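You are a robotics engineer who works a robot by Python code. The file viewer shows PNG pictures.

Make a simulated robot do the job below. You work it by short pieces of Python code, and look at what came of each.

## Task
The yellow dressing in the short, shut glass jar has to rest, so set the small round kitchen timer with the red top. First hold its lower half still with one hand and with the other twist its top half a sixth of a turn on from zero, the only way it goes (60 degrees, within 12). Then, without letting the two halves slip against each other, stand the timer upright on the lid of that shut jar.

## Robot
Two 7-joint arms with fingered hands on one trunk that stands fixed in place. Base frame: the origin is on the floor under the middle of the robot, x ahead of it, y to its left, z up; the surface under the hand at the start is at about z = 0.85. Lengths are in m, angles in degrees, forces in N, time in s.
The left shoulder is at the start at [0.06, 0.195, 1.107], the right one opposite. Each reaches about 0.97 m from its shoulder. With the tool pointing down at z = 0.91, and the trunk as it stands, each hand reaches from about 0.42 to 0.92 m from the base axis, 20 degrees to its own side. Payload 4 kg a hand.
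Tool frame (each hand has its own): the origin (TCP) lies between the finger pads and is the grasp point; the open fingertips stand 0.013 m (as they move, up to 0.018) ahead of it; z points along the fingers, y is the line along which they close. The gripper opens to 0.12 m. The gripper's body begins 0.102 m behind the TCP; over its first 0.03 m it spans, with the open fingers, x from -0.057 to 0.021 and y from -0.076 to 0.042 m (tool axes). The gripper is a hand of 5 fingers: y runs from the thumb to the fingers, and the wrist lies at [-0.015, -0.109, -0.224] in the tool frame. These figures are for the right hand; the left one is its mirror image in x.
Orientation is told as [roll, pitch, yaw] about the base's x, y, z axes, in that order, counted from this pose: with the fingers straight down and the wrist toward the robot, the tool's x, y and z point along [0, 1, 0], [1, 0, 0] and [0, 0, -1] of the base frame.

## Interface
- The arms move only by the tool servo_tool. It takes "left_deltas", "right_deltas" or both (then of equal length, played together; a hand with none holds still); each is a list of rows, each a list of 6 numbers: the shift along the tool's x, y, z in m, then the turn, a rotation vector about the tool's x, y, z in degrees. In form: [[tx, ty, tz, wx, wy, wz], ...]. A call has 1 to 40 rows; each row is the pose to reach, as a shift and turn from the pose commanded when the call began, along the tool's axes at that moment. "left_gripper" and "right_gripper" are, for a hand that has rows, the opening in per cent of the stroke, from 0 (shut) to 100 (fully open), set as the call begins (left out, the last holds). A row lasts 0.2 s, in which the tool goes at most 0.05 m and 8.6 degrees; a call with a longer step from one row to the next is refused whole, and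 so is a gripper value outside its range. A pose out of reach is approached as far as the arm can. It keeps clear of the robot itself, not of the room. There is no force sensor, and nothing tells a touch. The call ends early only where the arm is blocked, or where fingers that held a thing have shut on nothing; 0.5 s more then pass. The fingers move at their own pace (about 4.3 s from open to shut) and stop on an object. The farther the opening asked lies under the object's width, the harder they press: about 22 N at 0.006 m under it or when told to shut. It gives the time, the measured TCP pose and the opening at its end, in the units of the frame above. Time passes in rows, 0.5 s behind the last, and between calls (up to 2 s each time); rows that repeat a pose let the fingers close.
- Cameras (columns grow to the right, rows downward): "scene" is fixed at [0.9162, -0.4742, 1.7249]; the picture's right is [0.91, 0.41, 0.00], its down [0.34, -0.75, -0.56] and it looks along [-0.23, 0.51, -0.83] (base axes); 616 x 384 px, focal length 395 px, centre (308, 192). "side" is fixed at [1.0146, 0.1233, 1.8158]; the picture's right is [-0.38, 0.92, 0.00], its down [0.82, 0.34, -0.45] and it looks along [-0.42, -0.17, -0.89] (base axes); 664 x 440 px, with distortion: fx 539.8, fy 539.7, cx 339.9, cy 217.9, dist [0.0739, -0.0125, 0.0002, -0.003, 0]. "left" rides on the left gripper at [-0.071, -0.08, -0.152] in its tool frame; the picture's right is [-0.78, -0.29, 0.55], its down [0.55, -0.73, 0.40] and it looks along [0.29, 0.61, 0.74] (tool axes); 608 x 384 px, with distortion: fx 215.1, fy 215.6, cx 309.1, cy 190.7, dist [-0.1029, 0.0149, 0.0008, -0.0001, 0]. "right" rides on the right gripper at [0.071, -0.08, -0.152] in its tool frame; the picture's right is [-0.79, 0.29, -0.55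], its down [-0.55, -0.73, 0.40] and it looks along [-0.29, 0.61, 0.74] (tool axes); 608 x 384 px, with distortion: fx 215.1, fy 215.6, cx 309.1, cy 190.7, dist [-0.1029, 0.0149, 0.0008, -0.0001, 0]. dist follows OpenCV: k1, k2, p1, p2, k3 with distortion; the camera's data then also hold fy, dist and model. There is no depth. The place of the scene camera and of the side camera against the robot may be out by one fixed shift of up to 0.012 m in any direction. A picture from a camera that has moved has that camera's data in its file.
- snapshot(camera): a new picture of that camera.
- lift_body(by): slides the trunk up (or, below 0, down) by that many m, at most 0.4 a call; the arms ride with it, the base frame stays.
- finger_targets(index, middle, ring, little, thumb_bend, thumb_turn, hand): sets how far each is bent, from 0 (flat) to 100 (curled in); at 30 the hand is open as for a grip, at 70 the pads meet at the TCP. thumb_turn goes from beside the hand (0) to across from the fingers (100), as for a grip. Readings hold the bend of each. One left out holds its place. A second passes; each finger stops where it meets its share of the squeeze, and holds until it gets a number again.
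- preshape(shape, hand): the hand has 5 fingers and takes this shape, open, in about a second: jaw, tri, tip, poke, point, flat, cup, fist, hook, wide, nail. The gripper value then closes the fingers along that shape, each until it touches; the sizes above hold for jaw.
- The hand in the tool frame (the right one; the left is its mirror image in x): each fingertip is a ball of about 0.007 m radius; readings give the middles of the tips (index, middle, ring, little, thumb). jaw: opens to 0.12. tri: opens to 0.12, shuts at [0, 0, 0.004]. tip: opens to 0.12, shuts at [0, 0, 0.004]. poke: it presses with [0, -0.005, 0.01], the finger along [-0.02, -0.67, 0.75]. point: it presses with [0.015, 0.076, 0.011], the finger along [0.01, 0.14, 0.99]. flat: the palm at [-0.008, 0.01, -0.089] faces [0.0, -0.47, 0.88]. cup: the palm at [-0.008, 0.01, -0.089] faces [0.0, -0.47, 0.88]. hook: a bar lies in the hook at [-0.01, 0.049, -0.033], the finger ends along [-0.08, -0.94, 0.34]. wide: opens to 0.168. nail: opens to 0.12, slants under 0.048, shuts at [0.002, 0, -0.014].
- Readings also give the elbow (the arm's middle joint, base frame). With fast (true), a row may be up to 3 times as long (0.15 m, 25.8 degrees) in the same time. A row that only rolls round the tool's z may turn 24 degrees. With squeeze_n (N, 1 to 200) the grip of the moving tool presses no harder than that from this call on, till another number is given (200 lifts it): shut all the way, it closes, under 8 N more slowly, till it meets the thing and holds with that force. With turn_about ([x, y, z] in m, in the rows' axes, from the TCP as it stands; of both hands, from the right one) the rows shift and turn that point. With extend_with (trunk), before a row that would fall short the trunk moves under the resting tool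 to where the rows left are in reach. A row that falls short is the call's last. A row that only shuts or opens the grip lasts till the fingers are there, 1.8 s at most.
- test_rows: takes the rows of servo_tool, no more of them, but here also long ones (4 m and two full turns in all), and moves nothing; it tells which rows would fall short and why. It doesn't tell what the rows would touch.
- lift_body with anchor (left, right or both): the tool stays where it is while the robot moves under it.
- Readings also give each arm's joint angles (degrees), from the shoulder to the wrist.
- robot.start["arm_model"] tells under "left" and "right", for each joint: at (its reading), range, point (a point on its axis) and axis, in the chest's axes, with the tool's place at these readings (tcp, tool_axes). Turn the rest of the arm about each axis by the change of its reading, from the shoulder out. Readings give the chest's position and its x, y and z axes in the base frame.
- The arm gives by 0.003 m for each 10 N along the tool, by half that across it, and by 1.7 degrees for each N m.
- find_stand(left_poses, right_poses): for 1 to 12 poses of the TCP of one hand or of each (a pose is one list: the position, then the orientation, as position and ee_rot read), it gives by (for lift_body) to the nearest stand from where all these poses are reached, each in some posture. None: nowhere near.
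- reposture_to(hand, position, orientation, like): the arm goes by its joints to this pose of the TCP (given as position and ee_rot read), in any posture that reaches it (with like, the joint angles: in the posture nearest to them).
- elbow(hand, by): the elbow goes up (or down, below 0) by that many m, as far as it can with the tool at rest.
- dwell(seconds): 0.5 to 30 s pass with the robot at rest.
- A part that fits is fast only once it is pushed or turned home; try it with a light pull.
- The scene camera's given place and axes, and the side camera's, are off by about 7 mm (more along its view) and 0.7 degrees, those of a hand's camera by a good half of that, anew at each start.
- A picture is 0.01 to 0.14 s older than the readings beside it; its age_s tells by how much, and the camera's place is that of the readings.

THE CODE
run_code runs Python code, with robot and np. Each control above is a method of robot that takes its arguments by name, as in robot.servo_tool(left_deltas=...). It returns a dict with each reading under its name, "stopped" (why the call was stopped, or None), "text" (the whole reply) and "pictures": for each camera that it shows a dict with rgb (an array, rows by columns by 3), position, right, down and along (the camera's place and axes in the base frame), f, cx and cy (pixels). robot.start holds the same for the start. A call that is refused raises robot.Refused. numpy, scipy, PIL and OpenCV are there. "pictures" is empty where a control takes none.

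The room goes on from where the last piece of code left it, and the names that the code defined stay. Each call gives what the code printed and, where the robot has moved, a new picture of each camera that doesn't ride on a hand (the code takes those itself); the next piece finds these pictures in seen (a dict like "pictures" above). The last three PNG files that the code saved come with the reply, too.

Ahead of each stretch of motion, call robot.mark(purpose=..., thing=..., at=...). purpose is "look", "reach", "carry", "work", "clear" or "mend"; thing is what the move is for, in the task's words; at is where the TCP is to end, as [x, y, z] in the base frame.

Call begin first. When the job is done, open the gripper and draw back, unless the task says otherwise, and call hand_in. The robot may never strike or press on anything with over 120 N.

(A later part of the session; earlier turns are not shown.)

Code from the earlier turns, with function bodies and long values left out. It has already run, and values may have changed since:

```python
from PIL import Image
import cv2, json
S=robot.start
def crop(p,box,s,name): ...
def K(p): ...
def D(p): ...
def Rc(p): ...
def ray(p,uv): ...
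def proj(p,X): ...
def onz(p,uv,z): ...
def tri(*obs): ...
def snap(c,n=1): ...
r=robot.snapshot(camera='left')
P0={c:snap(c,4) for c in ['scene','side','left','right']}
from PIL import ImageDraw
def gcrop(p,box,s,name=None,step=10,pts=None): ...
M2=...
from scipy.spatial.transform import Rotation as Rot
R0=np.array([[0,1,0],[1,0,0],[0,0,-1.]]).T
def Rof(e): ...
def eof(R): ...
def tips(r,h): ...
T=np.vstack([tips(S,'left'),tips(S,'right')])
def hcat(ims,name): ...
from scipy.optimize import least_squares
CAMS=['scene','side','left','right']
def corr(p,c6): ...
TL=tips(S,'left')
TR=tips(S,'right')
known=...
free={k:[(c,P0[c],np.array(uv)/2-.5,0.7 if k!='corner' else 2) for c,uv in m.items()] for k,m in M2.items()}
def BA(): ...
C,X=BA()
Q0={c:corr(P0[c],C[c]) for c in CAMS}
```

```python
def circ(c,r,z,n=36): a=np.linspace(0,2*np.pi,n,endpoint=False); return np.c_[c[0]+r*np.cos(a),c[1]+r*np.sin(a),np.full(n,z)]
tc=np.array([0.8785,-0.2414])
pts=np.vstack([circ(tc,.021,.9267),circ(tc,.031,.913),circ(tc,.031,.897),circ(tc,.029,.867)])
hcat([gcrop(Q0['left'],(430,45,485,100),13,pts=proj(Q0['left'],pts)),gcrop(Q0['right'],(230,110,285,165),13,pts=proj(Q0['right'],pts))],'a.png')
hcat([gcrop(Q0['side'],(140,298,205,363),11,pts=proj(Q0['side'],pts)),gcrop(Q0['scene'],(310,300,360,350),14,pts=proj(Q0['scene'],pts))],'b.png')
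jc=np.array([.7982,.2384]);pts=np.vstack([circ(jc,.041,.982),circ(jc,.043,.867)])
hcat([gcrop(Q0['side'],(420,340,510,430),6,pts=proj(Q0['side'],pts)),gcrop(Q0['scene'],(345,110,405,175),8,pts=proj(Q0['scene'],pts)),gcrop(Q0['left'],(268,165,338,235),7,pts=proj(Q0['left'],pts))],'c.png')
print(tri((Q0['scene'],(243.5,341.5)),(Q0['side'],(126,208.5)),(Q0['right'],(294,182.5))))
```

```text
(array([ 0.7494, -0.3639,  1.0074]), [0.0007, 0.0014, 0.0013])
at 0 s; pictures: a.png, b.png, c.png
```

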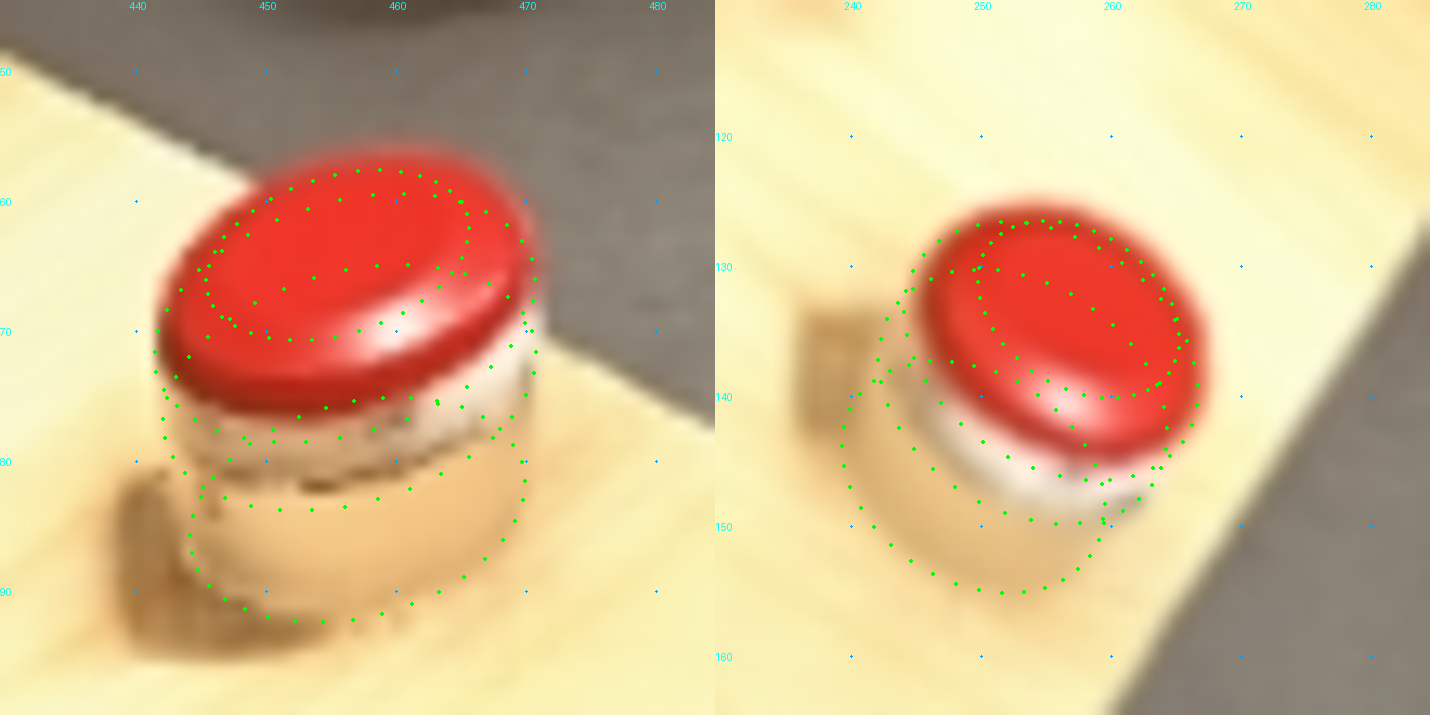

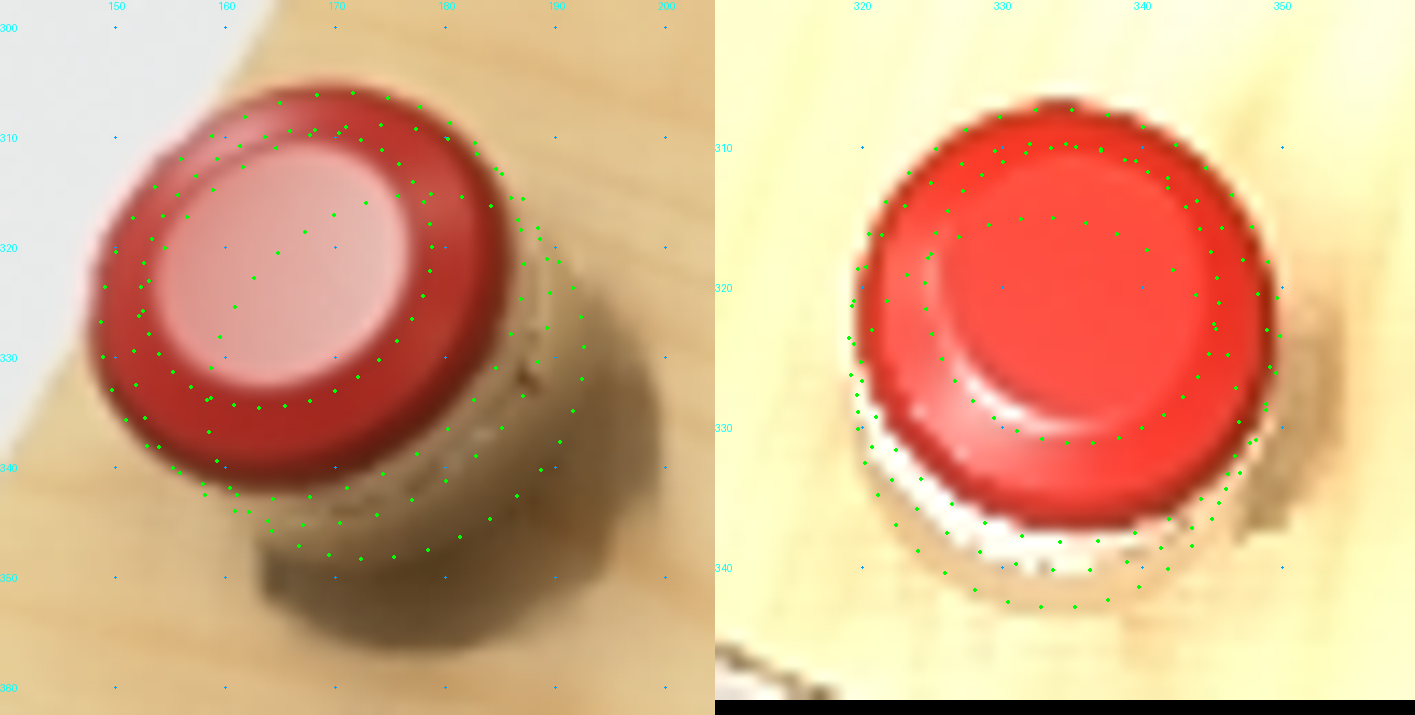

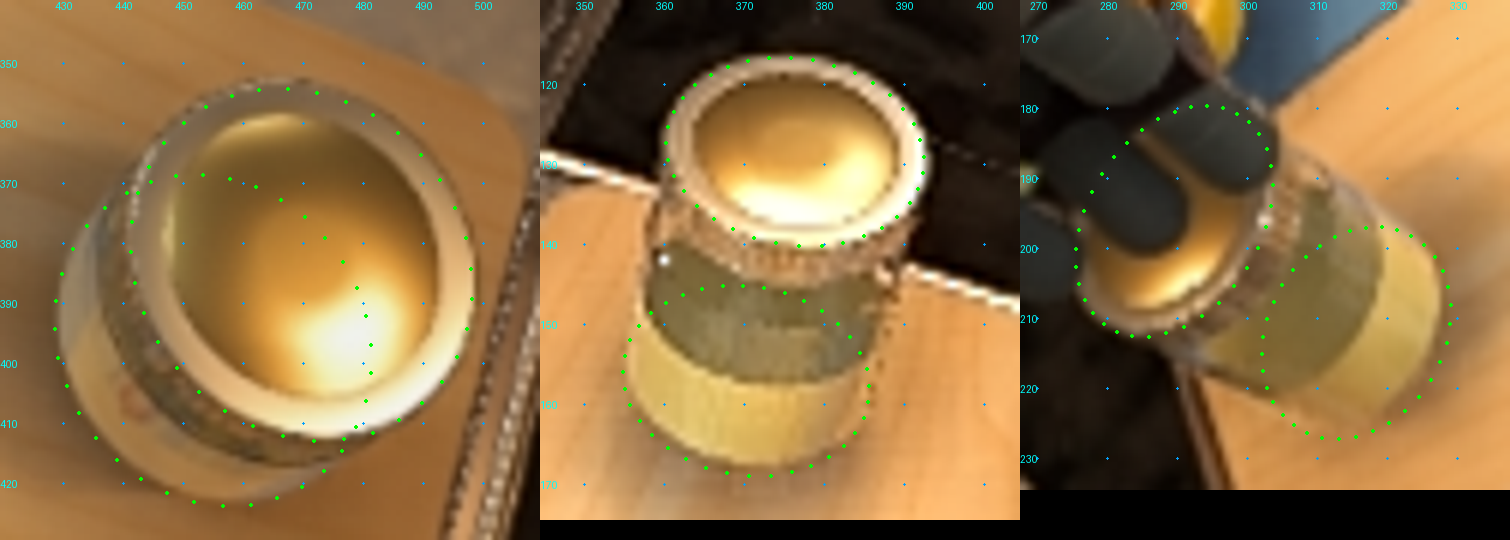

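```python
def totool(r,h,Xw): return (np.array(Xw)-np.array(r[h+'_position']))@Rof(r[h+'_ee_rot'])
J={'iMCP':dict(scene=(279,31),side=(470,135)),'iPIP':dict(scene=(294,57),side=(458,177),left=(272,160)),'iDIP':dict(scene=(296.5,70),side=(452,194),left=(288,174)),
'mPIP':dict(scene=(304.5,52),side=(471,190)),'mDIP':dict(scene=(304.5,67),side=(464.5,205)),'mMCP':dict(scene=(286,27),side=(488,141)),
'tIP':dict(scene=(244,51),left=(325,322)),'tMCP':dict(scene=(247.5,38.5),left=(283,296))}
for k,m in J.items():
    Xw,e=tri(*[(Q0[c],uv) for c,uv in m.items()]);print(k,totool(S,'left',Xw),e)
AM=S['arm_model']
def fk(h,q,allp=False):
    m=AM[h];R=np.eye(3);t=np.zeros(3);P=[]
    for a,p,q0,qi in zip(m['axis'],m['point'],m['at'],q):
        a=np.array(a);p=np.array(p);P.append(R@p+t);Ri=Rot.from_rotvec(a/np.linalg.norm(a)*np.radians(qi-q0)).as_matrix()
        t=R@(p-Ri@p)+t;R=R@Ri
    o=(R@np.array(m['tcp'])+t,R@np.array(m['tool_axes']).T)
    return o+(np.array(P),) if allp else o
for h in('left','right'):
    for e in (2,10,20,30,40,50,60):
        q=list(AM[h]['at']);q[3]=e;p,R,P=fk(h,q,True);print(h,e,np.linalg.norm(P[5]-P[1]),(P[5]-p)@R,(P[6]-p)@R)
g=lambda p:dict(p,rgb=(255*(p['rgb']/255.)**0.55).astype(np.uint8))
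gcrop(g(Q0['scene']),(0,0,330,310),4,'a.png',step=20);gcrop(g(Q0['side']),(400,0,620,230),5,'b.png',step=20)
```

```text
iMCP [-0.0108  0.0345 -0.0957] [0.0005, 0.0005]
iPIP [-0.0095  0.0629 -0.0441] [0.0014, 0.0027, 0.0038]
iDIP [-0.0077  0.0685 -0.0137] [0.001, 0.0013, 0.0012]
mPIP [ 0.0129  0.076  -0.0468] [0.0006, 0.0006]
mDIP [ 0.0129  0.0764 -0.0099] [0.0, 0.0]
mMCP [ 0.0108  0.0367 -0.094 ] [0.002, 0.002]
tIP [-0.0008 -0.0588 -0.0168] [0.0004, 0.0004]
tMCP [-0.0023 -0.0441 -0.0527] [0.0004, 0.0004]
left 2 0.7109744940346681 [ 0.015  -0.1086 -0.2237] [ 0.015  -0.0664 -0.1677]
left 10 0.7170068019336342 [ 0.015  -0.1086 -0.2237] [ 0.015  -0.0664 -0.1677]
left 20 0.7196515378731254 [ 0.015  -0.1086 -0.2237] [ 0.015  -0.0664 -0.1677]
left 30 0.7168396228954221 [ 0.015  -0.1086 -0.2237] [ 0.015  -0.0664 -0.1677]
left 40 0.7085926988062715 [ 0.015  -0.1086 -0.2237] [ 0.015  -0.0664 -0.1677]
left 50 0.6949742602187864 [ 0.015  -0.1086 -0.2237] [ 0.015  -0.0664 -0.1677]
left 60 0.676089235773762 [ 0.015  -0.1086 -0.2237] [ 0.015  -0.0664 -0.1677]
right 2 0.710704506864269 [-0.015  -0.1086 -0.2237] [-0.015  -0.0665 -0.1678]
right 10 0.7153017475738607 [-0.015  -0.1086 -0.2237] [-0.015  -0.0665 -0.1678]
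right 20 0.7161799104489681 [-0.015  -0.1086 -0.2237] [-0.015  -0.0665 -0.1678]
right 30 0.7116443507851106 [-0.015  -0.1086 -0.2237] [-0.015  -0.0665 -0.1678]
right 40 0.7017302994335723 [-0.015  -0.1086 -0.2237] [-0.015  -0.0665 -0.1678]
right 50 0.6865148310457678 [-0.015  -0.1086 -0.2237] [-0.015  -0.0665 -0.1678]
right 60 0.6661164221805326 [-0.015  -0.1086 -0.2237] [-0.015  -0.0665 -0.1678]
at 0 s; pictures: a.png, b.png
```

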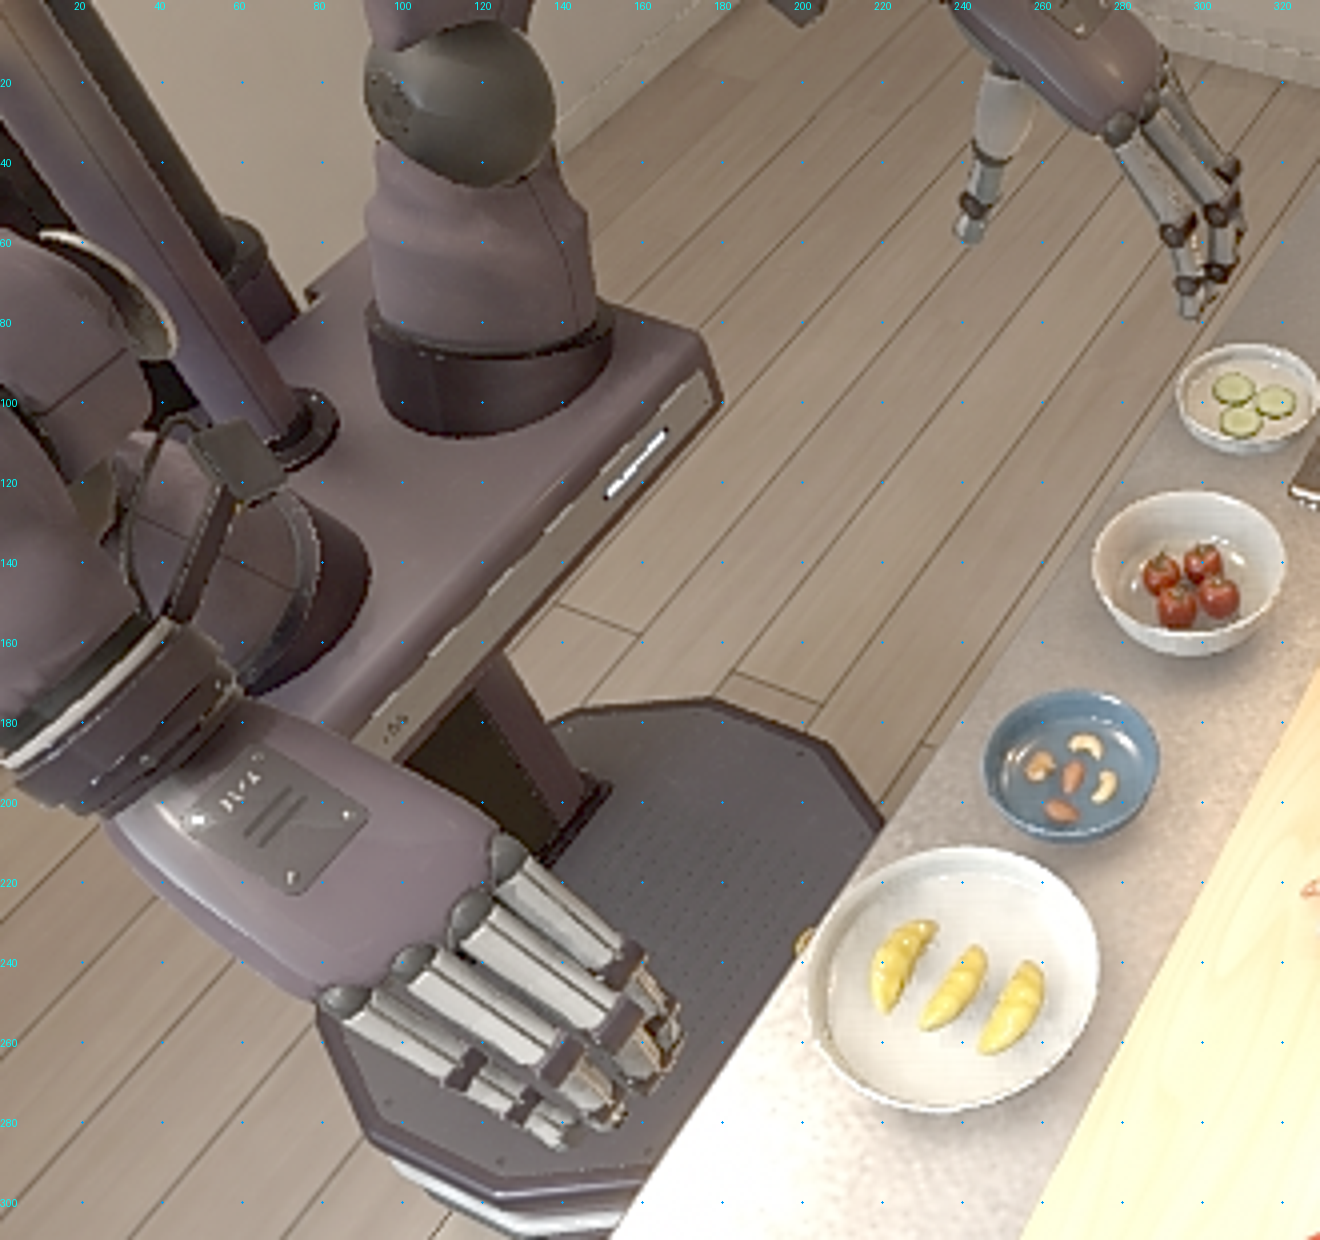

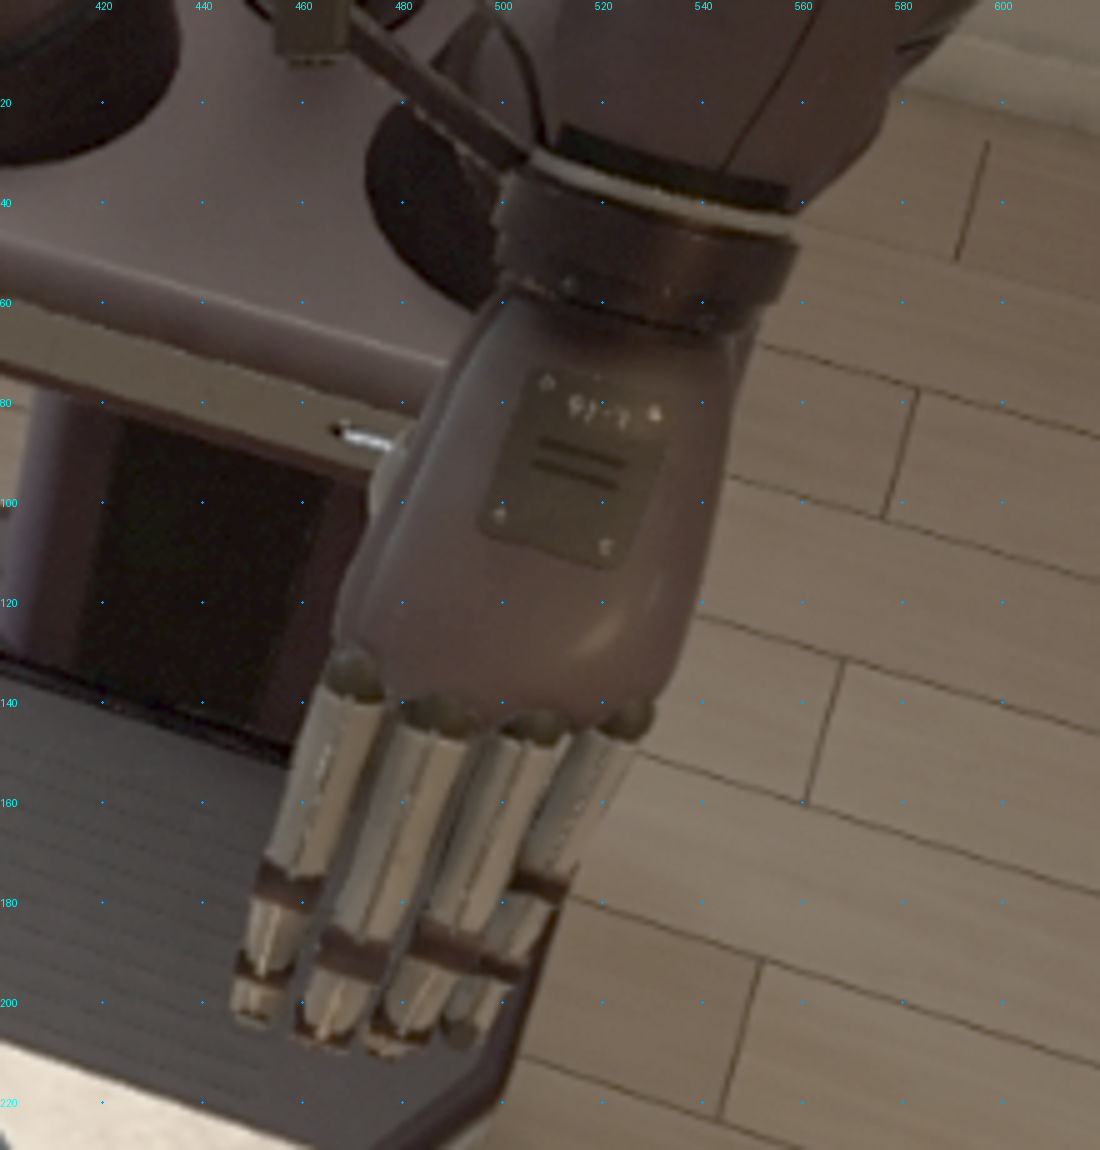

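```python
from scipy.spatial.transform import Slerp
from scipy.interpolate import CubicSpline
def Rz(a): return Rot.from_euler('z',a,degrees=True).as_matrix()
def RH(phi,th):
    f,t=np.radians([phi,th]);z=np.array([np.cos(t)*np.cos(f),np.cos(t)*np.sin(f),-np.sin(t)]);y=np.array([-np.sin(f),np.cos(f),0]);return np.c_[np.cross(y,z),y,z]
def pose(r,h): return np.array(r[h+'_position'],float),Rof(r[h+'_ee_rot'])
def rows(base,poses):
    p0,Rb=base;return [[float(v) for v in np.r_[Rb.T@(p-p0),Rot.from_matrix(Rb.T@R).as_rotvec(degrees=True)]] for p,R in poses]
def path(pts,Ra,Rb,n,rend=1.0,rstart=0.0):
    pts=np.array(pts,float);d=np.r_[0,np.cumsum(np.linalg.norm(np.diff(pts,axis=0),axis=1)+1e-9)];cs=CubicSpline(d/d[-1],pts,bc_type='natural')
    sl=Slerp([0,1],Rot.from_matrix([Ra,Rb]));u=np.arange(1,n+1)/n;s=0.3*u+0.7*(3*u**2-2*u**3)
    return [(cs(x),sl(float(np.clip((x-rstart)/(rend-rstart),0,1))).as_matrix()) for x in s]
RT=Rof([0,-4,0])
b=pose(S,'right')
seq=[(np.array([.80,-.255,1.08]),RT),(np.array([.878,-.241,.98]),RT),(np.array([.878,-.24,.922]),RT),(np.array([.87,-.23,.98]),RT),(np.array([.70,-.03,1.097]),Rz(40)@RT)]
for end in(-25,102):
    print(robot.test_rows(right_deltas=rows(b,seq+[(seq[-1][0],Rz(end)@RT)]))['text'])
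bl=pose(S,'left')
for phi in(-45,-60,-75):
    R=RH(phi,0);g0=np.array([.70,-.03,1.061])
    sq=[(g0-.1*R[:,2],R),(g0,R),(np.array([.798,.238,1.061]),R),(np.array([.798,.238,1.003]),R),(np.array([.798,.238,1.02])-.1*R[:,2],R)]
    t=robot.test_rows(left_deltas=rows(bl,sq));print(phi,eof(R),t['text'],{k:v for k,v in t.items() if k not in('text','pictures')})
CH=np.array(S['chest position']);CA=np.array(S['chest axes']).T
def ik(h,p,R,q0):
    rg=np.array(AM[h]['range']);q0=np.array(q0,float)
    def f(q):
        a,B=fk(h,q);return np.r_[(CH+CA@a-p)*1000,Rot.from_matrix((CA@B).T@R).as_rotvec(degrees=True)*3,(q-q0)*0.03]
    o=least_squares(f,q0,bounds=(rg[:,0],rg[:,1]));return o.x,np.linalg.norm(o.fun[:6])
q=S['left_joint angles'];R=RH(-60,0);cur=bl
for tgt in [(g0-.1*R[:,2],R),(g0,R),(np.array([.798,.238,1.061]),R),(np.array([.798,.238,1.003]),R)]:
    for p,Rr in path([cur[0],tgt[0]],cur[1],tgt[1],10): q,e=ik('left',p,Rr,q)
    cur=tgt;P=fk('left',q,True)[2];print(q.round(),round(e,2),CH+P[3],CH+P[5])
```

```text
every row is in reach
right fingertips at the last pose, as now bent (base frame): [[0.763, -0.053, 1.098], [0.756, -0.068, 1.098], [0.749, -0.084, 1.103], [0.742, -0.097, 1.121], [0.639, -0.001, 1.092]]
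every row is in reach
right fingertips at the last pose, as now bent (base frame): [[0.68, 0.035, 1.098], [0.696, 0.038, 1.098], [0.713, 0.042, 1.103], [0.728, 0.045, 1.121], [0.713, -0.095, 1.092]]
-45 [-90.   0.  45.] every row is in reach
left fingertips at the last pose, as now bent (base frame): [[0.777, 0.353, 1.027], [0.777, 0.353, 1.01], [0.774, 0.357, 0.993], [0.762, 0.371, 0.978], [0.68, 0.26, 1.021]] {'stopped': None, 'every row is in reach': '', 'left fingertips at the last pose, as now bent (base frame)': [[0.777, 0.353, 1.027], [0.777, 0.353, 1.01], [0.774, 0.357, 0.993], [0.762, 0.371, 0.978], [0.68, 0.26, 1.021]]}
-60 [-90.   0.  30.] every row is in reach
left fingertips at the last pose, as now bent (base frame): [[0.807, 0.354, 1.027], [0.807, 0.354, 1.01], [0.806, 0.359, 0.993], [0.798, 0.375, 0.978], [0.69, 0.29, 1.021]] {'stopped': None, 'every row is in reach': '', 'left fingertips at the last pose, as now bent (base frame)': [[0.807, 0.354, 1.027], [0.807, 0.354, 1.01], [0.806, 0.359, 0.993], [0.798, 0.375, 0.978], [0.69, 0.29, 1.021]]}
-75 [-90.   0.  15.] every row is in reach
left fingertips at the last pose, as now bent (base frame): [[0.837, 0.348, 1.027], [0.837, 0.348, 1.01], [0.837, 0.353, 0.993], [0.833, 0.37, 0.978], [0.707, 0.316, 1.021]] {'stopped': None, 'every row is in reach': '', 'left fingertips at the last pose, as now bent (base frame)': [[0.837, 0.348, 1.027], [0.837, 0.348, 1.01], [0.837, 0.353, 0.993], [0.833, 0.37, 0.978], [0.707, 0.316, 1.021]]}
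[-15.  36. -10. 130. -17. -70.  81.] 0.0 [0.2897 0.2345 1.3732] [0.4442 0.196  1.0465]
[-21.  44.  -5. 117.  -6. -63.  77.] 0.0 [0.3151 0.1843 1.3524] [0.4942 0.1094 1.0466]
[  5.  46. -15.  96. -45. -59. 107.] 0.0 [0.3382 0.2997 1.299 ] [0.5922 0.3774 1.0466]
[  7.  53. -14.  93. -44. -63. 104.] 0.0 [0.3602 0.3014 1.2616] [0.5922 0.3773 0.9886]
at 0 s; pictures: scene, side
```

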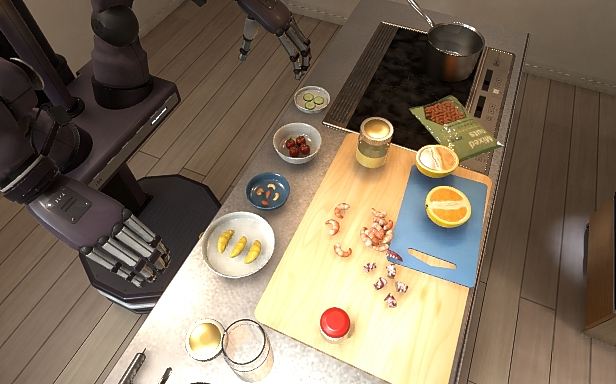

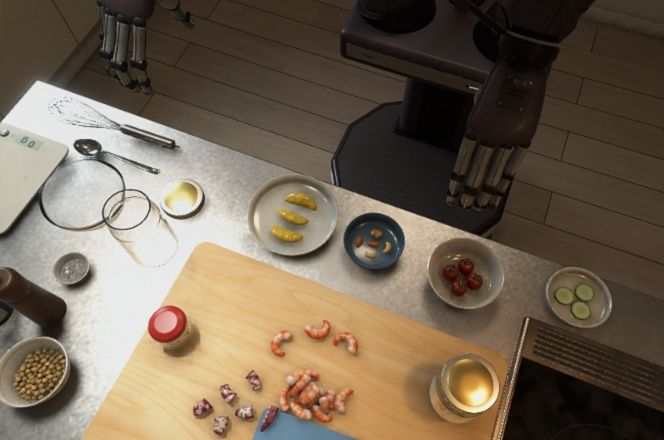

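```python
def show(r):
    print(r['stopped']);print(r['text'])
hov=np.array([.878,-.2395,.963])
pp=path([b[0],[.70,-.265,1.135],[.84,-.24,1.045],hov],b[1],RT,14)
rw=rows(b,pp);print(robot.test_rows(right_deltas=rw)['text'])
print(np.array([p for p,_ in pp]))
robot.mark(purpose='reach',thing='kitchen timer',at=[.878,-.24,.922])
r1=robot.servo_tool(right_deltas=rw,right_gripper=72);show(r1)
CMD={'right':pp[-1],'left':bl}
def shots(): 
    P={c:snap(c,3) for c in CAMS};return P,{c:corr(P[c],C[c]) for c in CAMS}
P1,Q1=shots()
def tpts(c,z0): return np.vstack([circ(c,.019,z0+.061),circ(c,.030,z0+.049),circ(c,.030,z0+.034),circ(c,.029,z0)])
def around(p,Xc,half,s,pts=None,step=10,name=None):
    u,v=proj(p,Xc)[0].round().astype(int);return gcrop(p,(u-half,v-half,u+half,v+half),s,name,step,None if pts is None else proj(p,pts))
pts=np.vstack([tpts(tc,.867),tips(r1,'right')])
gcrop(Q1['right'],(0,0,608,384),2,'a.png',0,proj(Q1['right'],pts))
hcat([around(Q1['right'],[*tc,.90],45,8,pts),around(Q1['right'],[*tc,.90],45,8)],'b.png')
hcat([around(Q1['left'],[*tc,.93],45,8,pts),around(Q1['side'],[*tc,.93],60,6,pts)],'c.png')
```

```text
every row is in reach
right fingertips at the last pose, as now bent (base frame): [[0.945, -0.234, 0.965], [0.945, -0.251, 0.965], [0.945, -0.268, 0.97], [0.945, -0.283, 0.988], [0.811, -0.24, 0.958]]
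[[ 0.5704 -0.3357  1.1808]
 [ 0.5875 -0.3243  1.1752]
 [ 0.6101 -0.3099  1.1677]
 [ 0.6374 -0.2938  1.1583]
 [ 0.6688 -0.2777  1.147 ]
 [ 0.704  -0.2636  1.1334]
 [ 0.7418 -0.2531  1.1173]
 [ 0.7788 -0.2462  1.0979]
 [ 0.8114 -0.2421  1.0751]
 [ 0.8368 -0.2402  1.0492]
 [ 0.8542 -0.2395  1.0218]
 [ 0.8657 -0.2393  0.9964]
 [ 0.8734 -0.2394  0.976 ]
 [ 0.878  -0.2395  0.963 ]]
None
t: 4.2
left_position: [0.564, 0.1291, 1.181]
left_ee_rot: [0.0, 0.1, 0.0]
left_width: 0.1197
left_shape: jaw
left_bend: [30.0, 30.0, 30.0, 30.0, 30.0, 97.0]
left_fingertips: [[-0.0062, 0.0677, 0.0047], [0.0108, 0.0672, 0.0053], [0.0289, 0.0684, 0.0012], [0.0423, 0.069, -0.0185], [0.0, -0.0679, 0.0021]]
left_joint angles: [-10.6, 4.3, 17.1, 112.9, -48.7, 45.8, 50.4]
left_elbow: [0.1207, 0.2952, 1.441]
right_position: [0.8766, -0.239, 0.9655]
right_ee_rot: [0.3, -4.2, -0.5]
right_width: 0.0841
right_shape: jaw
right_bend: [41.0, 41.0, 41.0, 41.0, 43.0, 99.0]
right_fingertips: [[0.0062, 0.0501, 0.0037], [-0.0113, 0.0501, 0.0033], [-0.0267, 0.0503, 0.0006], [-0.042, 0.053, -0.0157], [-0.0001, -0.0516, 0.0027]]
right_joint angles: [0.3, 61.8, 5.7, 46.5, -38.1, 34.1, 18.1]
right_elbow: [0.3864, -0.2382, 1.2344]
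right joints allow a turn about the tool's z of: [40.0, -20.0]
trunk travel left (down, up): [-0.529, 0.061]
chest position: [0.0027, -0.0012, 1.1063]
chest axes: [[1.0, 0.0, -0.0024], [0.0, 1.0, 0.0001], [0.0024, -0.0001, 1.0]]
at 4 s; pictures: scene, side, a.png, b.png, c.png
```

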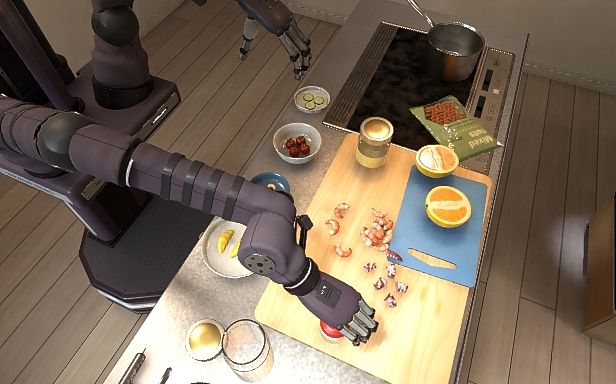

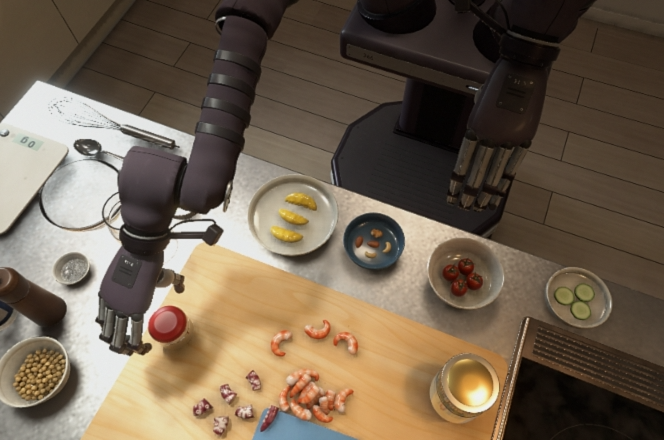

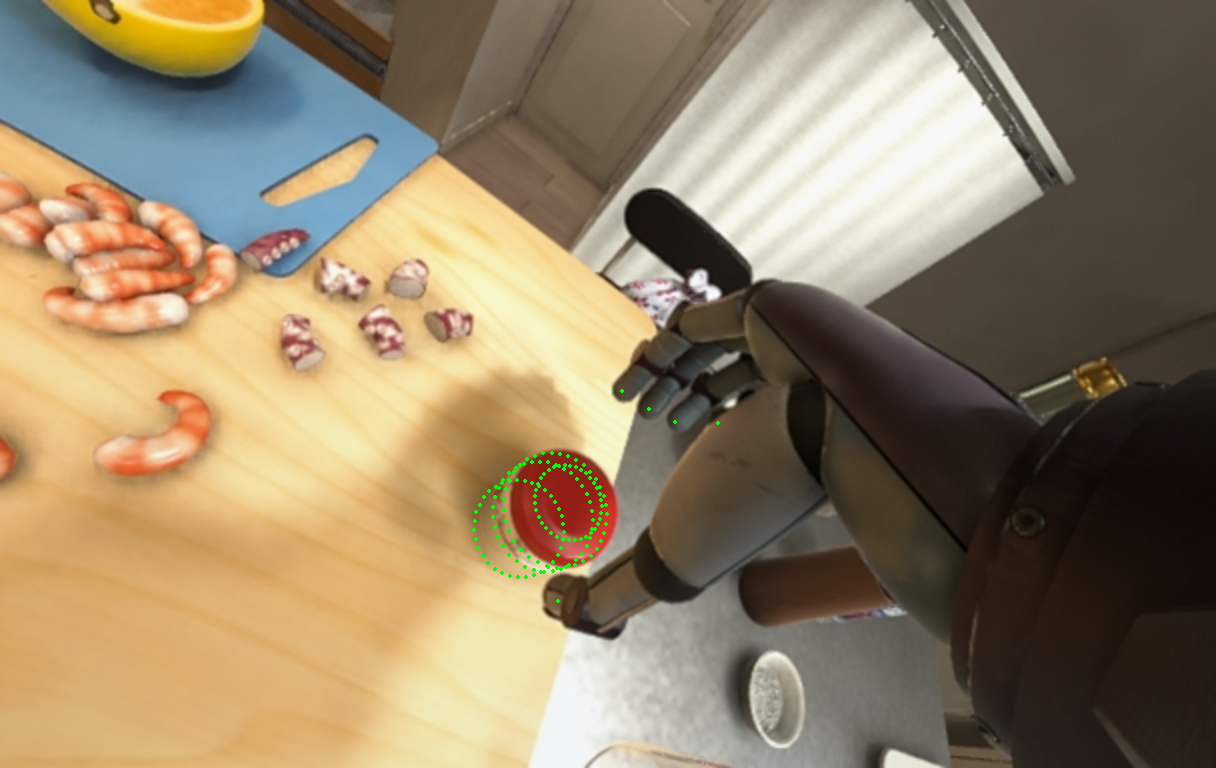

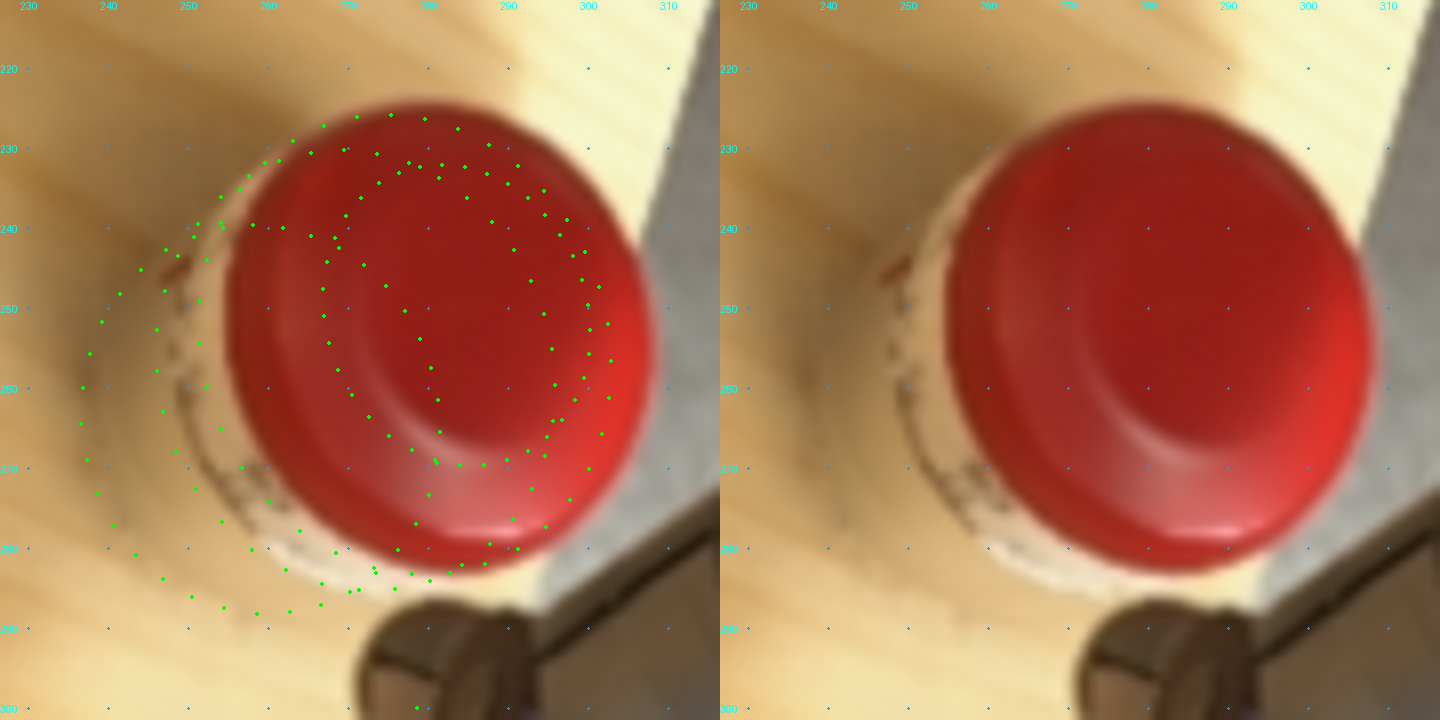

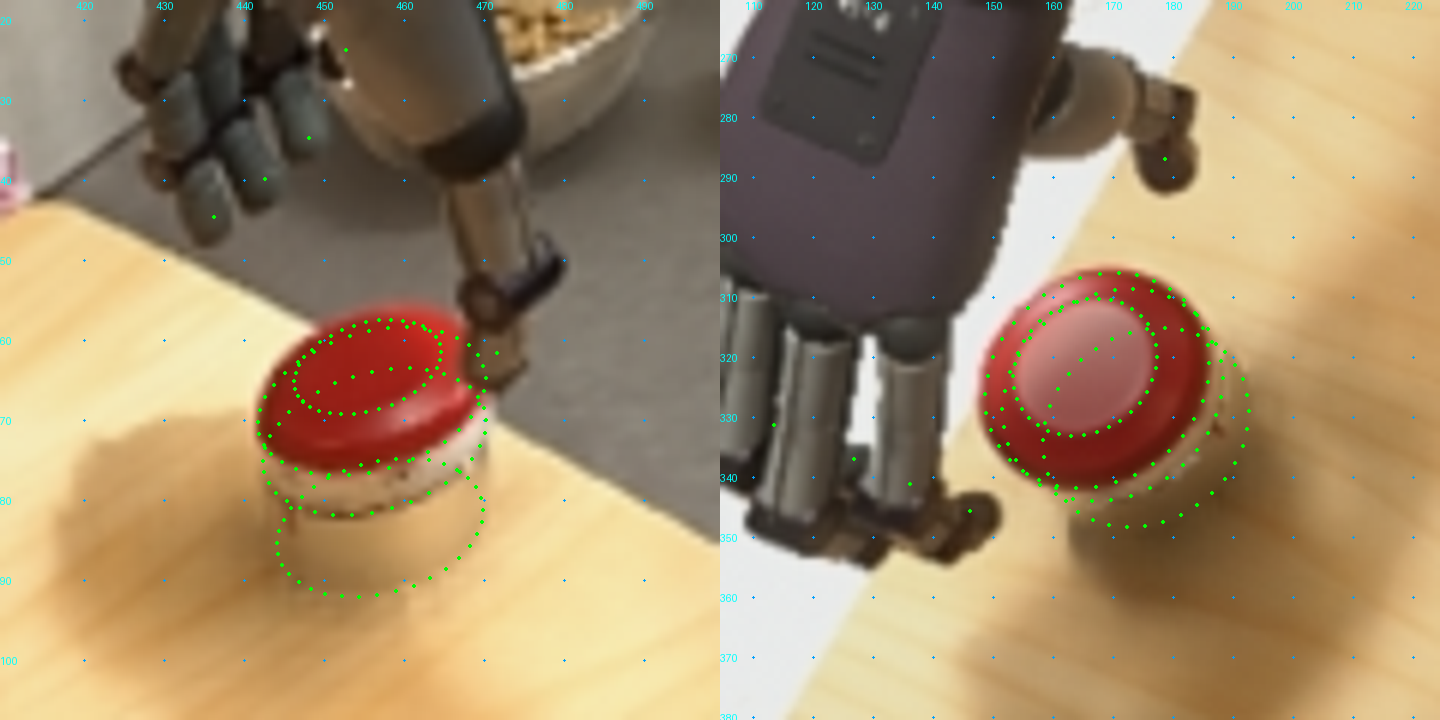

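```python
T1=tips(r1,'right')
known+=[('side',P1['side'],T1[0],(146.5,347),.8),('side',P1['side'],T1[4],(178.5,287.5),.8),('left',P1['left'],T1[0],(435.3,44.8),.7),('left',P1['left'],T1[1],(441.5,40.3),.7),('left',P1['left'],T1[2],(447.5,34),.7),('left',P1['left'],T1[4],(471.3,62.2),.7)]
for k,uv in dict(oct1=(301,342),oct2=(382,332),oct3=(449,324),oct4=(408,279),oct5=(342,279)).items(): free[k].append(('right',P1['right'],np.array(uv)/2-.5,1.))
free['timer'].append(('right',P1['right'],np.array([288,249.3]),.7))
C,X=BA();Q0={c:corr(P0[c],C[c]) for c in CAMS};Q1={c:corr(P1[c],C[c]) for c in CAMS}
tc=X['timer'][:2]
pts=np.vstack([tpts(tc,X['timer'][2]-.061),T1])
hcat([around(Q1['right'],[*tc,.90],45,8,pts),gcrop(Q1['right'],(295,160,375,230),9,pts=proj(Q1['right'],pts))],'b.png')
hcat([around(Q1['left'],[*tc,.93],35,10,pts),around(Q1['side'],[*tc,.93],45,8,pts)],'c.png')
```

```text
rms 0.555429567628086 2.7437860127519476
{'scene': array([ 0.0011,  0.0038, -0.0016, -0.0002,  0.0064,  0.0008]), 'side': array([-0.0006, -0.0044,  0.0197,  0.0009,  0.001 ,  0.0064]), 'left': array([ 0.0029, -0.0051,  0.0037,  0.0031,  0.003 ,  0.0041]), 'right': array([-0.0013,  0.0012, -0.0082,  0.001 ,  0.0051, -0.0003])}
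timer [ 0.8784 -0.2425  0.9292] [0.001  0.001  0.0019]
lid [ 0.639  -0.3695  0.8619] [0.0015 0.0016 0.0033]
pick1 [ 0.5563 -0.1498  0.859 ] [0.0011 0.0012 0.0024]
pick2 [ 0.5952 -0.151   0.8603] [0.0011 0.0012 0.0023]
pick3 [ 0.6331 -0.1474  0.8604] [0.0011 0.0012 0.0024]
oct1 [ 0.9029 -0.0797  0.8759] [0.0011 0.0009 0.002 ]
oct2 [ 0.9364 -0.1089  0.877 ] [0.0012 0.0009 0.002 ]
oct3 [ 0.9708 -0.1364  0.8754] [0.0013 0.001  0.0021]
oct4 [ 0.9826 -0.0968  0.876 ] [0.0013 0.0009 0.002 ]
oct5 [ 0.9513 -0.0701  0.8777] [0.0012 0.001  0.0021]
alm1 [ 0.5958 -0.0116  0.858 ] [0.0011 0.0012 0.0024]
alm2 [0.5897 0.0154 0.8594] [0.0011 0.0012 0.0024]
wal [0.5664 0.013  0.8606] [0.0011 0.0012 0.0025]
jar [0.7987 0.2375 0.9827] [0.0017 0.0017 0.0041]
corner [ 0.7114 -0.2843  0.8656] [0.0023 0.0025 0.0049]
tomA [0.5716 0.1895 0.873 ] [0.0018 0.0019 0.0039]
tomB [0.5941 0.2133 0.8711] [0.0018 0.0019 0.0039]
tomC [0.6173 0.1908 0.8683] [0.0018 0.0019 0.0039]
tomD [0.5941 0.1675 0.8704] [0.0017 0.0018 0.0038]
orange [1.0239 0.1259 0.9234] [0.0028 0.0026 0.0036]
at 4 s; pictures: b.png, c.png
```

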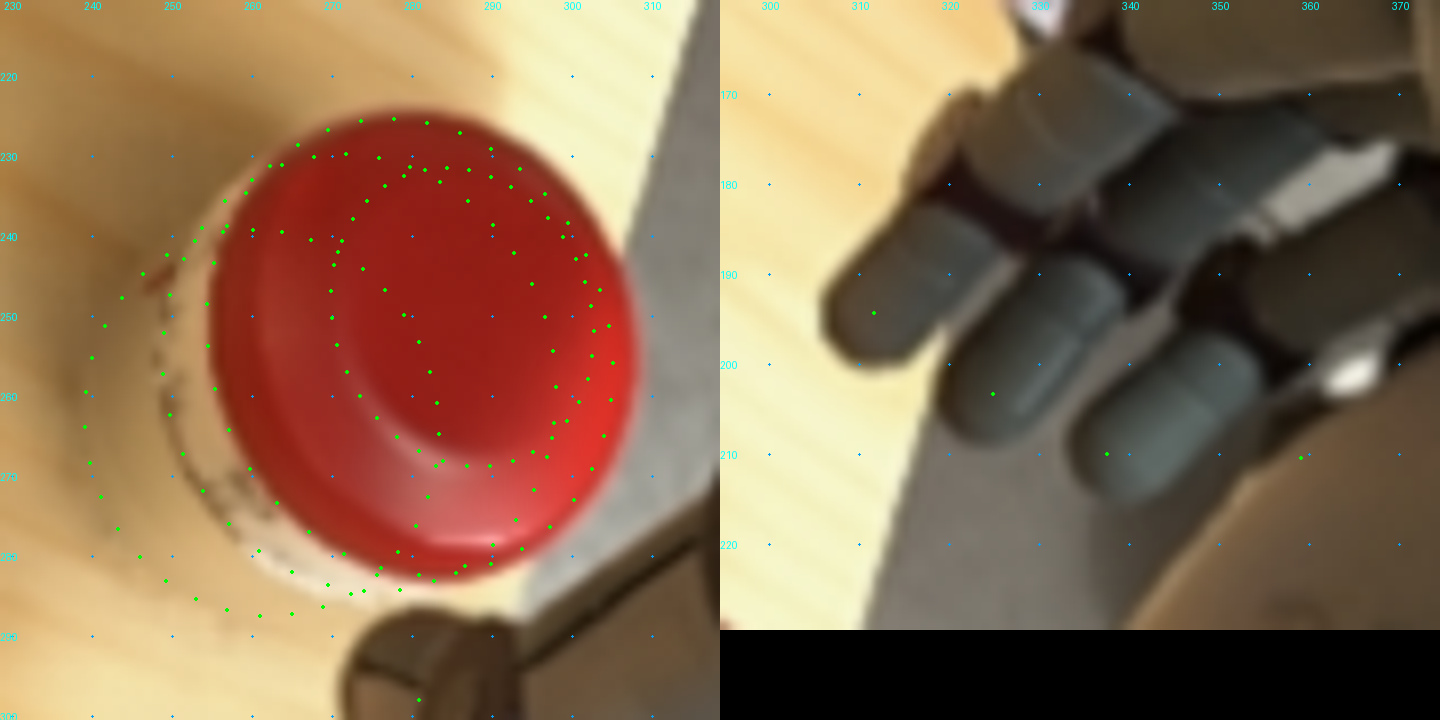

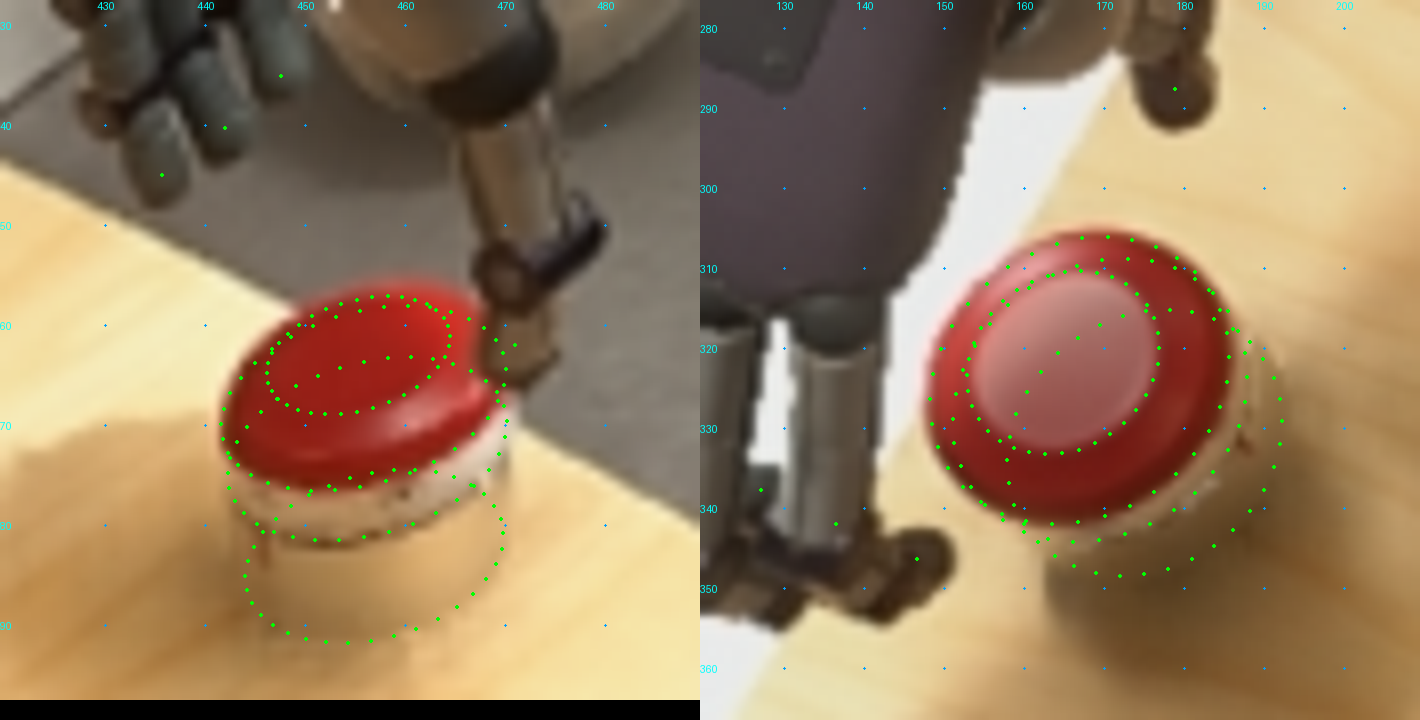

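```python
def redcont(p,Xc,half=45,s=6):
    u,v=proj(p,Xc)[0].round().astype(int);box=(u-half,v-half,u+half,v+half)
    im=np.array(Image.fromarray(p['rgb']).crop(box).resize((2*half*s,)*2,Image.BICUBIC)).astype(float)
    m=((im[...,1]<0.52*im[...,0])&(im[...,0]>60)).astype(np.uint8)
    m=cv2.morphologyEx(m,cv2.MORPH_OPEN,np.ones((9,9),np.uint8))
    cs,_=cv2.findContours(m,cv2.RETR_EXTERNAL,cv2.CHAIN_APPROX_NONE);c=max(cs,key=cv2.contourArea)[:,0]
    return (c+.5)/s-.5+np.array(box[:2])
views=[(Q0['scene'],25),(Q0['side'],30),(Q0['left'],25),(Q0['right'],20),(Q1['right'],45)]
conts=[redcont(p,[*tc,.92],h) for p,h in views]
an=np.linspace(0,2*np.pi,32,endpoint=False);DIR=np.c_[np.cos(an),np.sin(an)]
def cap(x): return np.vstack([circ(x[:2],x[2],x[3],72),circ(x[:2],x[4],x[5],72),circ(x[:2],x[6],x[7],72)])
def f(x):
    r=[]
    for i,((p,h),c) in enumerate(zip(views,conts)):
        off=x[8+2*i:10+2*i];r+=list(((proj(p,cap(x))+off)@DIR.T).max(0)-(c@DIR.T).max(0))+list(off*1.0)
    return np.r_[r,(x[6]-.024)*200]
o=least_squares(f,np.r_[tc,.030,.917,.029,.923,.024,.929,np.zeros(10)],x_scale=np.r_[np.full(8,.001),np.ones(10)],loss='soft_l1');print(o.x,np.std(o.fun))
for p,uv in [(Q1['right'],(248.3,255)),(Q1['right'],(250.5,268)),(Q1['right'],(256,276)),(Q1['left'],(453.5,82)),(Q1['left'],(460,80.5)),(Q1['right'],(248.3,245.3)),(Q1['left'],(446,83)),(Q1['side'],(187.5,332)),(Q1['right'],(258,272)),(Q1['left'],(459.5,77)),(Q0['right'],(257,145.5))]:
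    o_,d=ray(p,uv);e=o_[:2]-o.x[:2];a=d[:2]@d[:2];bq=e@d[:2];t=(-bq-np.sqrt(bq*bq-a*(e@e-.0303**2)))/a;Xh=o_+t*d
    print(uv,Xh[2].round(4),np.degrees(np.arctan2(Xh[1]-o.x[1],Xh[0]-o.x[0])).round(1))
```

```text
[ 0.8776 -0.2422  0.03    0.9194  0.0282  0.9251  0.0234  0.93    0.263
  0.3378  0.2172  0.6063  0.3115  0.283  -0.1152  0.1384  0.2993  0.0653] 0.2851760806549008
(248.3, 255) 0.903 115.0
(250.5, 268) 0.9019 139.9
(256, 276) 0.9028 158.3
(453.5, 82) 0.9017 129.9
(460, 80.5) 0.9023 155.9
(248.3, 245.3) 0.8957 91.0
(446, 83) 0.894 92.8
(187.5, 332) 0.8968 94.5
(258, 272) 0.9126 152.7
(459.5, 77) 0.913 154.7
(257, 145.5) 0.9172 -147.7
at 4 s; pictures: none, as the robot has not moved
```

```python
tc=np.array([.878,-.2422])
b=pose(r1,'right');RT=Rof([0,-1,0]);gp=np.array([.8783,-.2405,.9205])
pp=path([b[0],gp],b[1],RT,5);rw=rows(b,pp);t=robot.test_rows(right_deltas=rw)['text'];print(t)
assert t.startswith('every')
r2=robot.servo_tool(right_deltas=rw);print(r2['stopped'],r2['right_position'],r2['right_ee_rot'],tips(r2,'right'))
if np.linalg.norm(np.array(r2['right_position'])-gp)<.003:
    r2=robot.servo_tool(right_deltas=[[0]*6],right_gripper=42,squeeze_n=16);show(r2)
P2,Q2=shots()
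def tpts(c,z0): return np.vstack([circ(c,.018,z0+.0625),circ(c,.0303,z0+.051),circ(c,.0303,z0+.034),circ(c,.0295,z0)])
pts=np.vstack([tpts(tc,.868),tips(r2,'right')]);print(tips(r2,'right'))
hcat([around(Q2['right'],[*tc,.90],60,6,pts),around(Q2['right'],[*tc,.90],60,6)],'b.png')
hcat([around(Q2['left'],[*tc,.91],35,10,pts),around(Q2['side'],[*tc,.91],45,8,pts)],'c.png')
```

```text
every row is in reach
right fingertips at the last pose, as now bent (base frame): [[0.929, -0.235, 0.917], [0.929, -0.252, 0.917], [0.93, -0.268, 0.921], [0.932, -0.283, 0.936], [0.828, -0.242, 0.916]]
None [0.8788, -0.2425, 0.9193] [-0.3, -1.1, 0.4] [[ 0.9289 -0.236   0.9165]
 [ 0.929  -0.2535  0.917 ]
 [ 0.9293 -0.2689  0.9198]
 [ 0.9318 -0.284   0.9362]
 [ 0.8273 -0.243   0.9156]]
None
t: 6.9
left_position: [0.5641, 0.1292, 1.1809]
left_ee_rot: [0.0, 0.1, 0.0]
left_width: 0.1197
left_shape: jaw
left_bend: [30.0, 30.0, 30.0, 30.0, 30.0, 97.0]
left_fingertips: [[-0.0062, 0.0677, 0.0047], [0.0108, 0.0672, 0.0053], [0.0289, 0.0684, 0.0012], [0.0423, 0.069, -0.0185], [0.0, -0.0679, 0.0021]]
left_joint angles: [-10.6, 4.3, 17.1, 112.9, -48.7, 45.8, 50.4]
left_elbow: [0.1207, 0.2952, 1.441]
right_position: [0.8791, -0.2421, 0.9193]
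right_ee_rot: [-0.3, -1.1, 0.4]
right_width: 0.0574
right_shape: jaw
right_bend: [50.0, 50.0, 54.0, 54.0, 51.0, 100.0]
right_fingertips: [[0.006, 0.0363, 0.005], [-0.0113, 0.0373, 0.0042], [-0.0265, 0.032, -0.0011], [-0.0416, 0.0337, -0.0146], [-0.0005, -0.0337, 0.0042]]
right_joint angles: [2.1, 69.1, 8.9, 38.1, -38.8, 38.0, 14.3]
right_elbow: [0.4017, -0.232, 1.1903]
right joints allow a turn about the tool's z of: [30.0, -10.0]
trunk travel left (down, up): [-0.529, 0.061]
chest position: [0.0028, -0.0011, 1.1063]
chest axes: [[1.0, 0.0, -0.0025], [0.0, 1.0, 0.0], [0.0025, 0.0, 1.0]]
[[ 0.9154 -0.2359  0.915 ]
 [ 0.9166 -0.2532  0.9159]
 [ 0.9113 -0.2684  0.9212]
 [ 0.9128 -0.2834  0.9348]
 [ 0.8455 -0.2429  0.9145]]
at 7 s; pictures: scene, side, b.png, c.png
```

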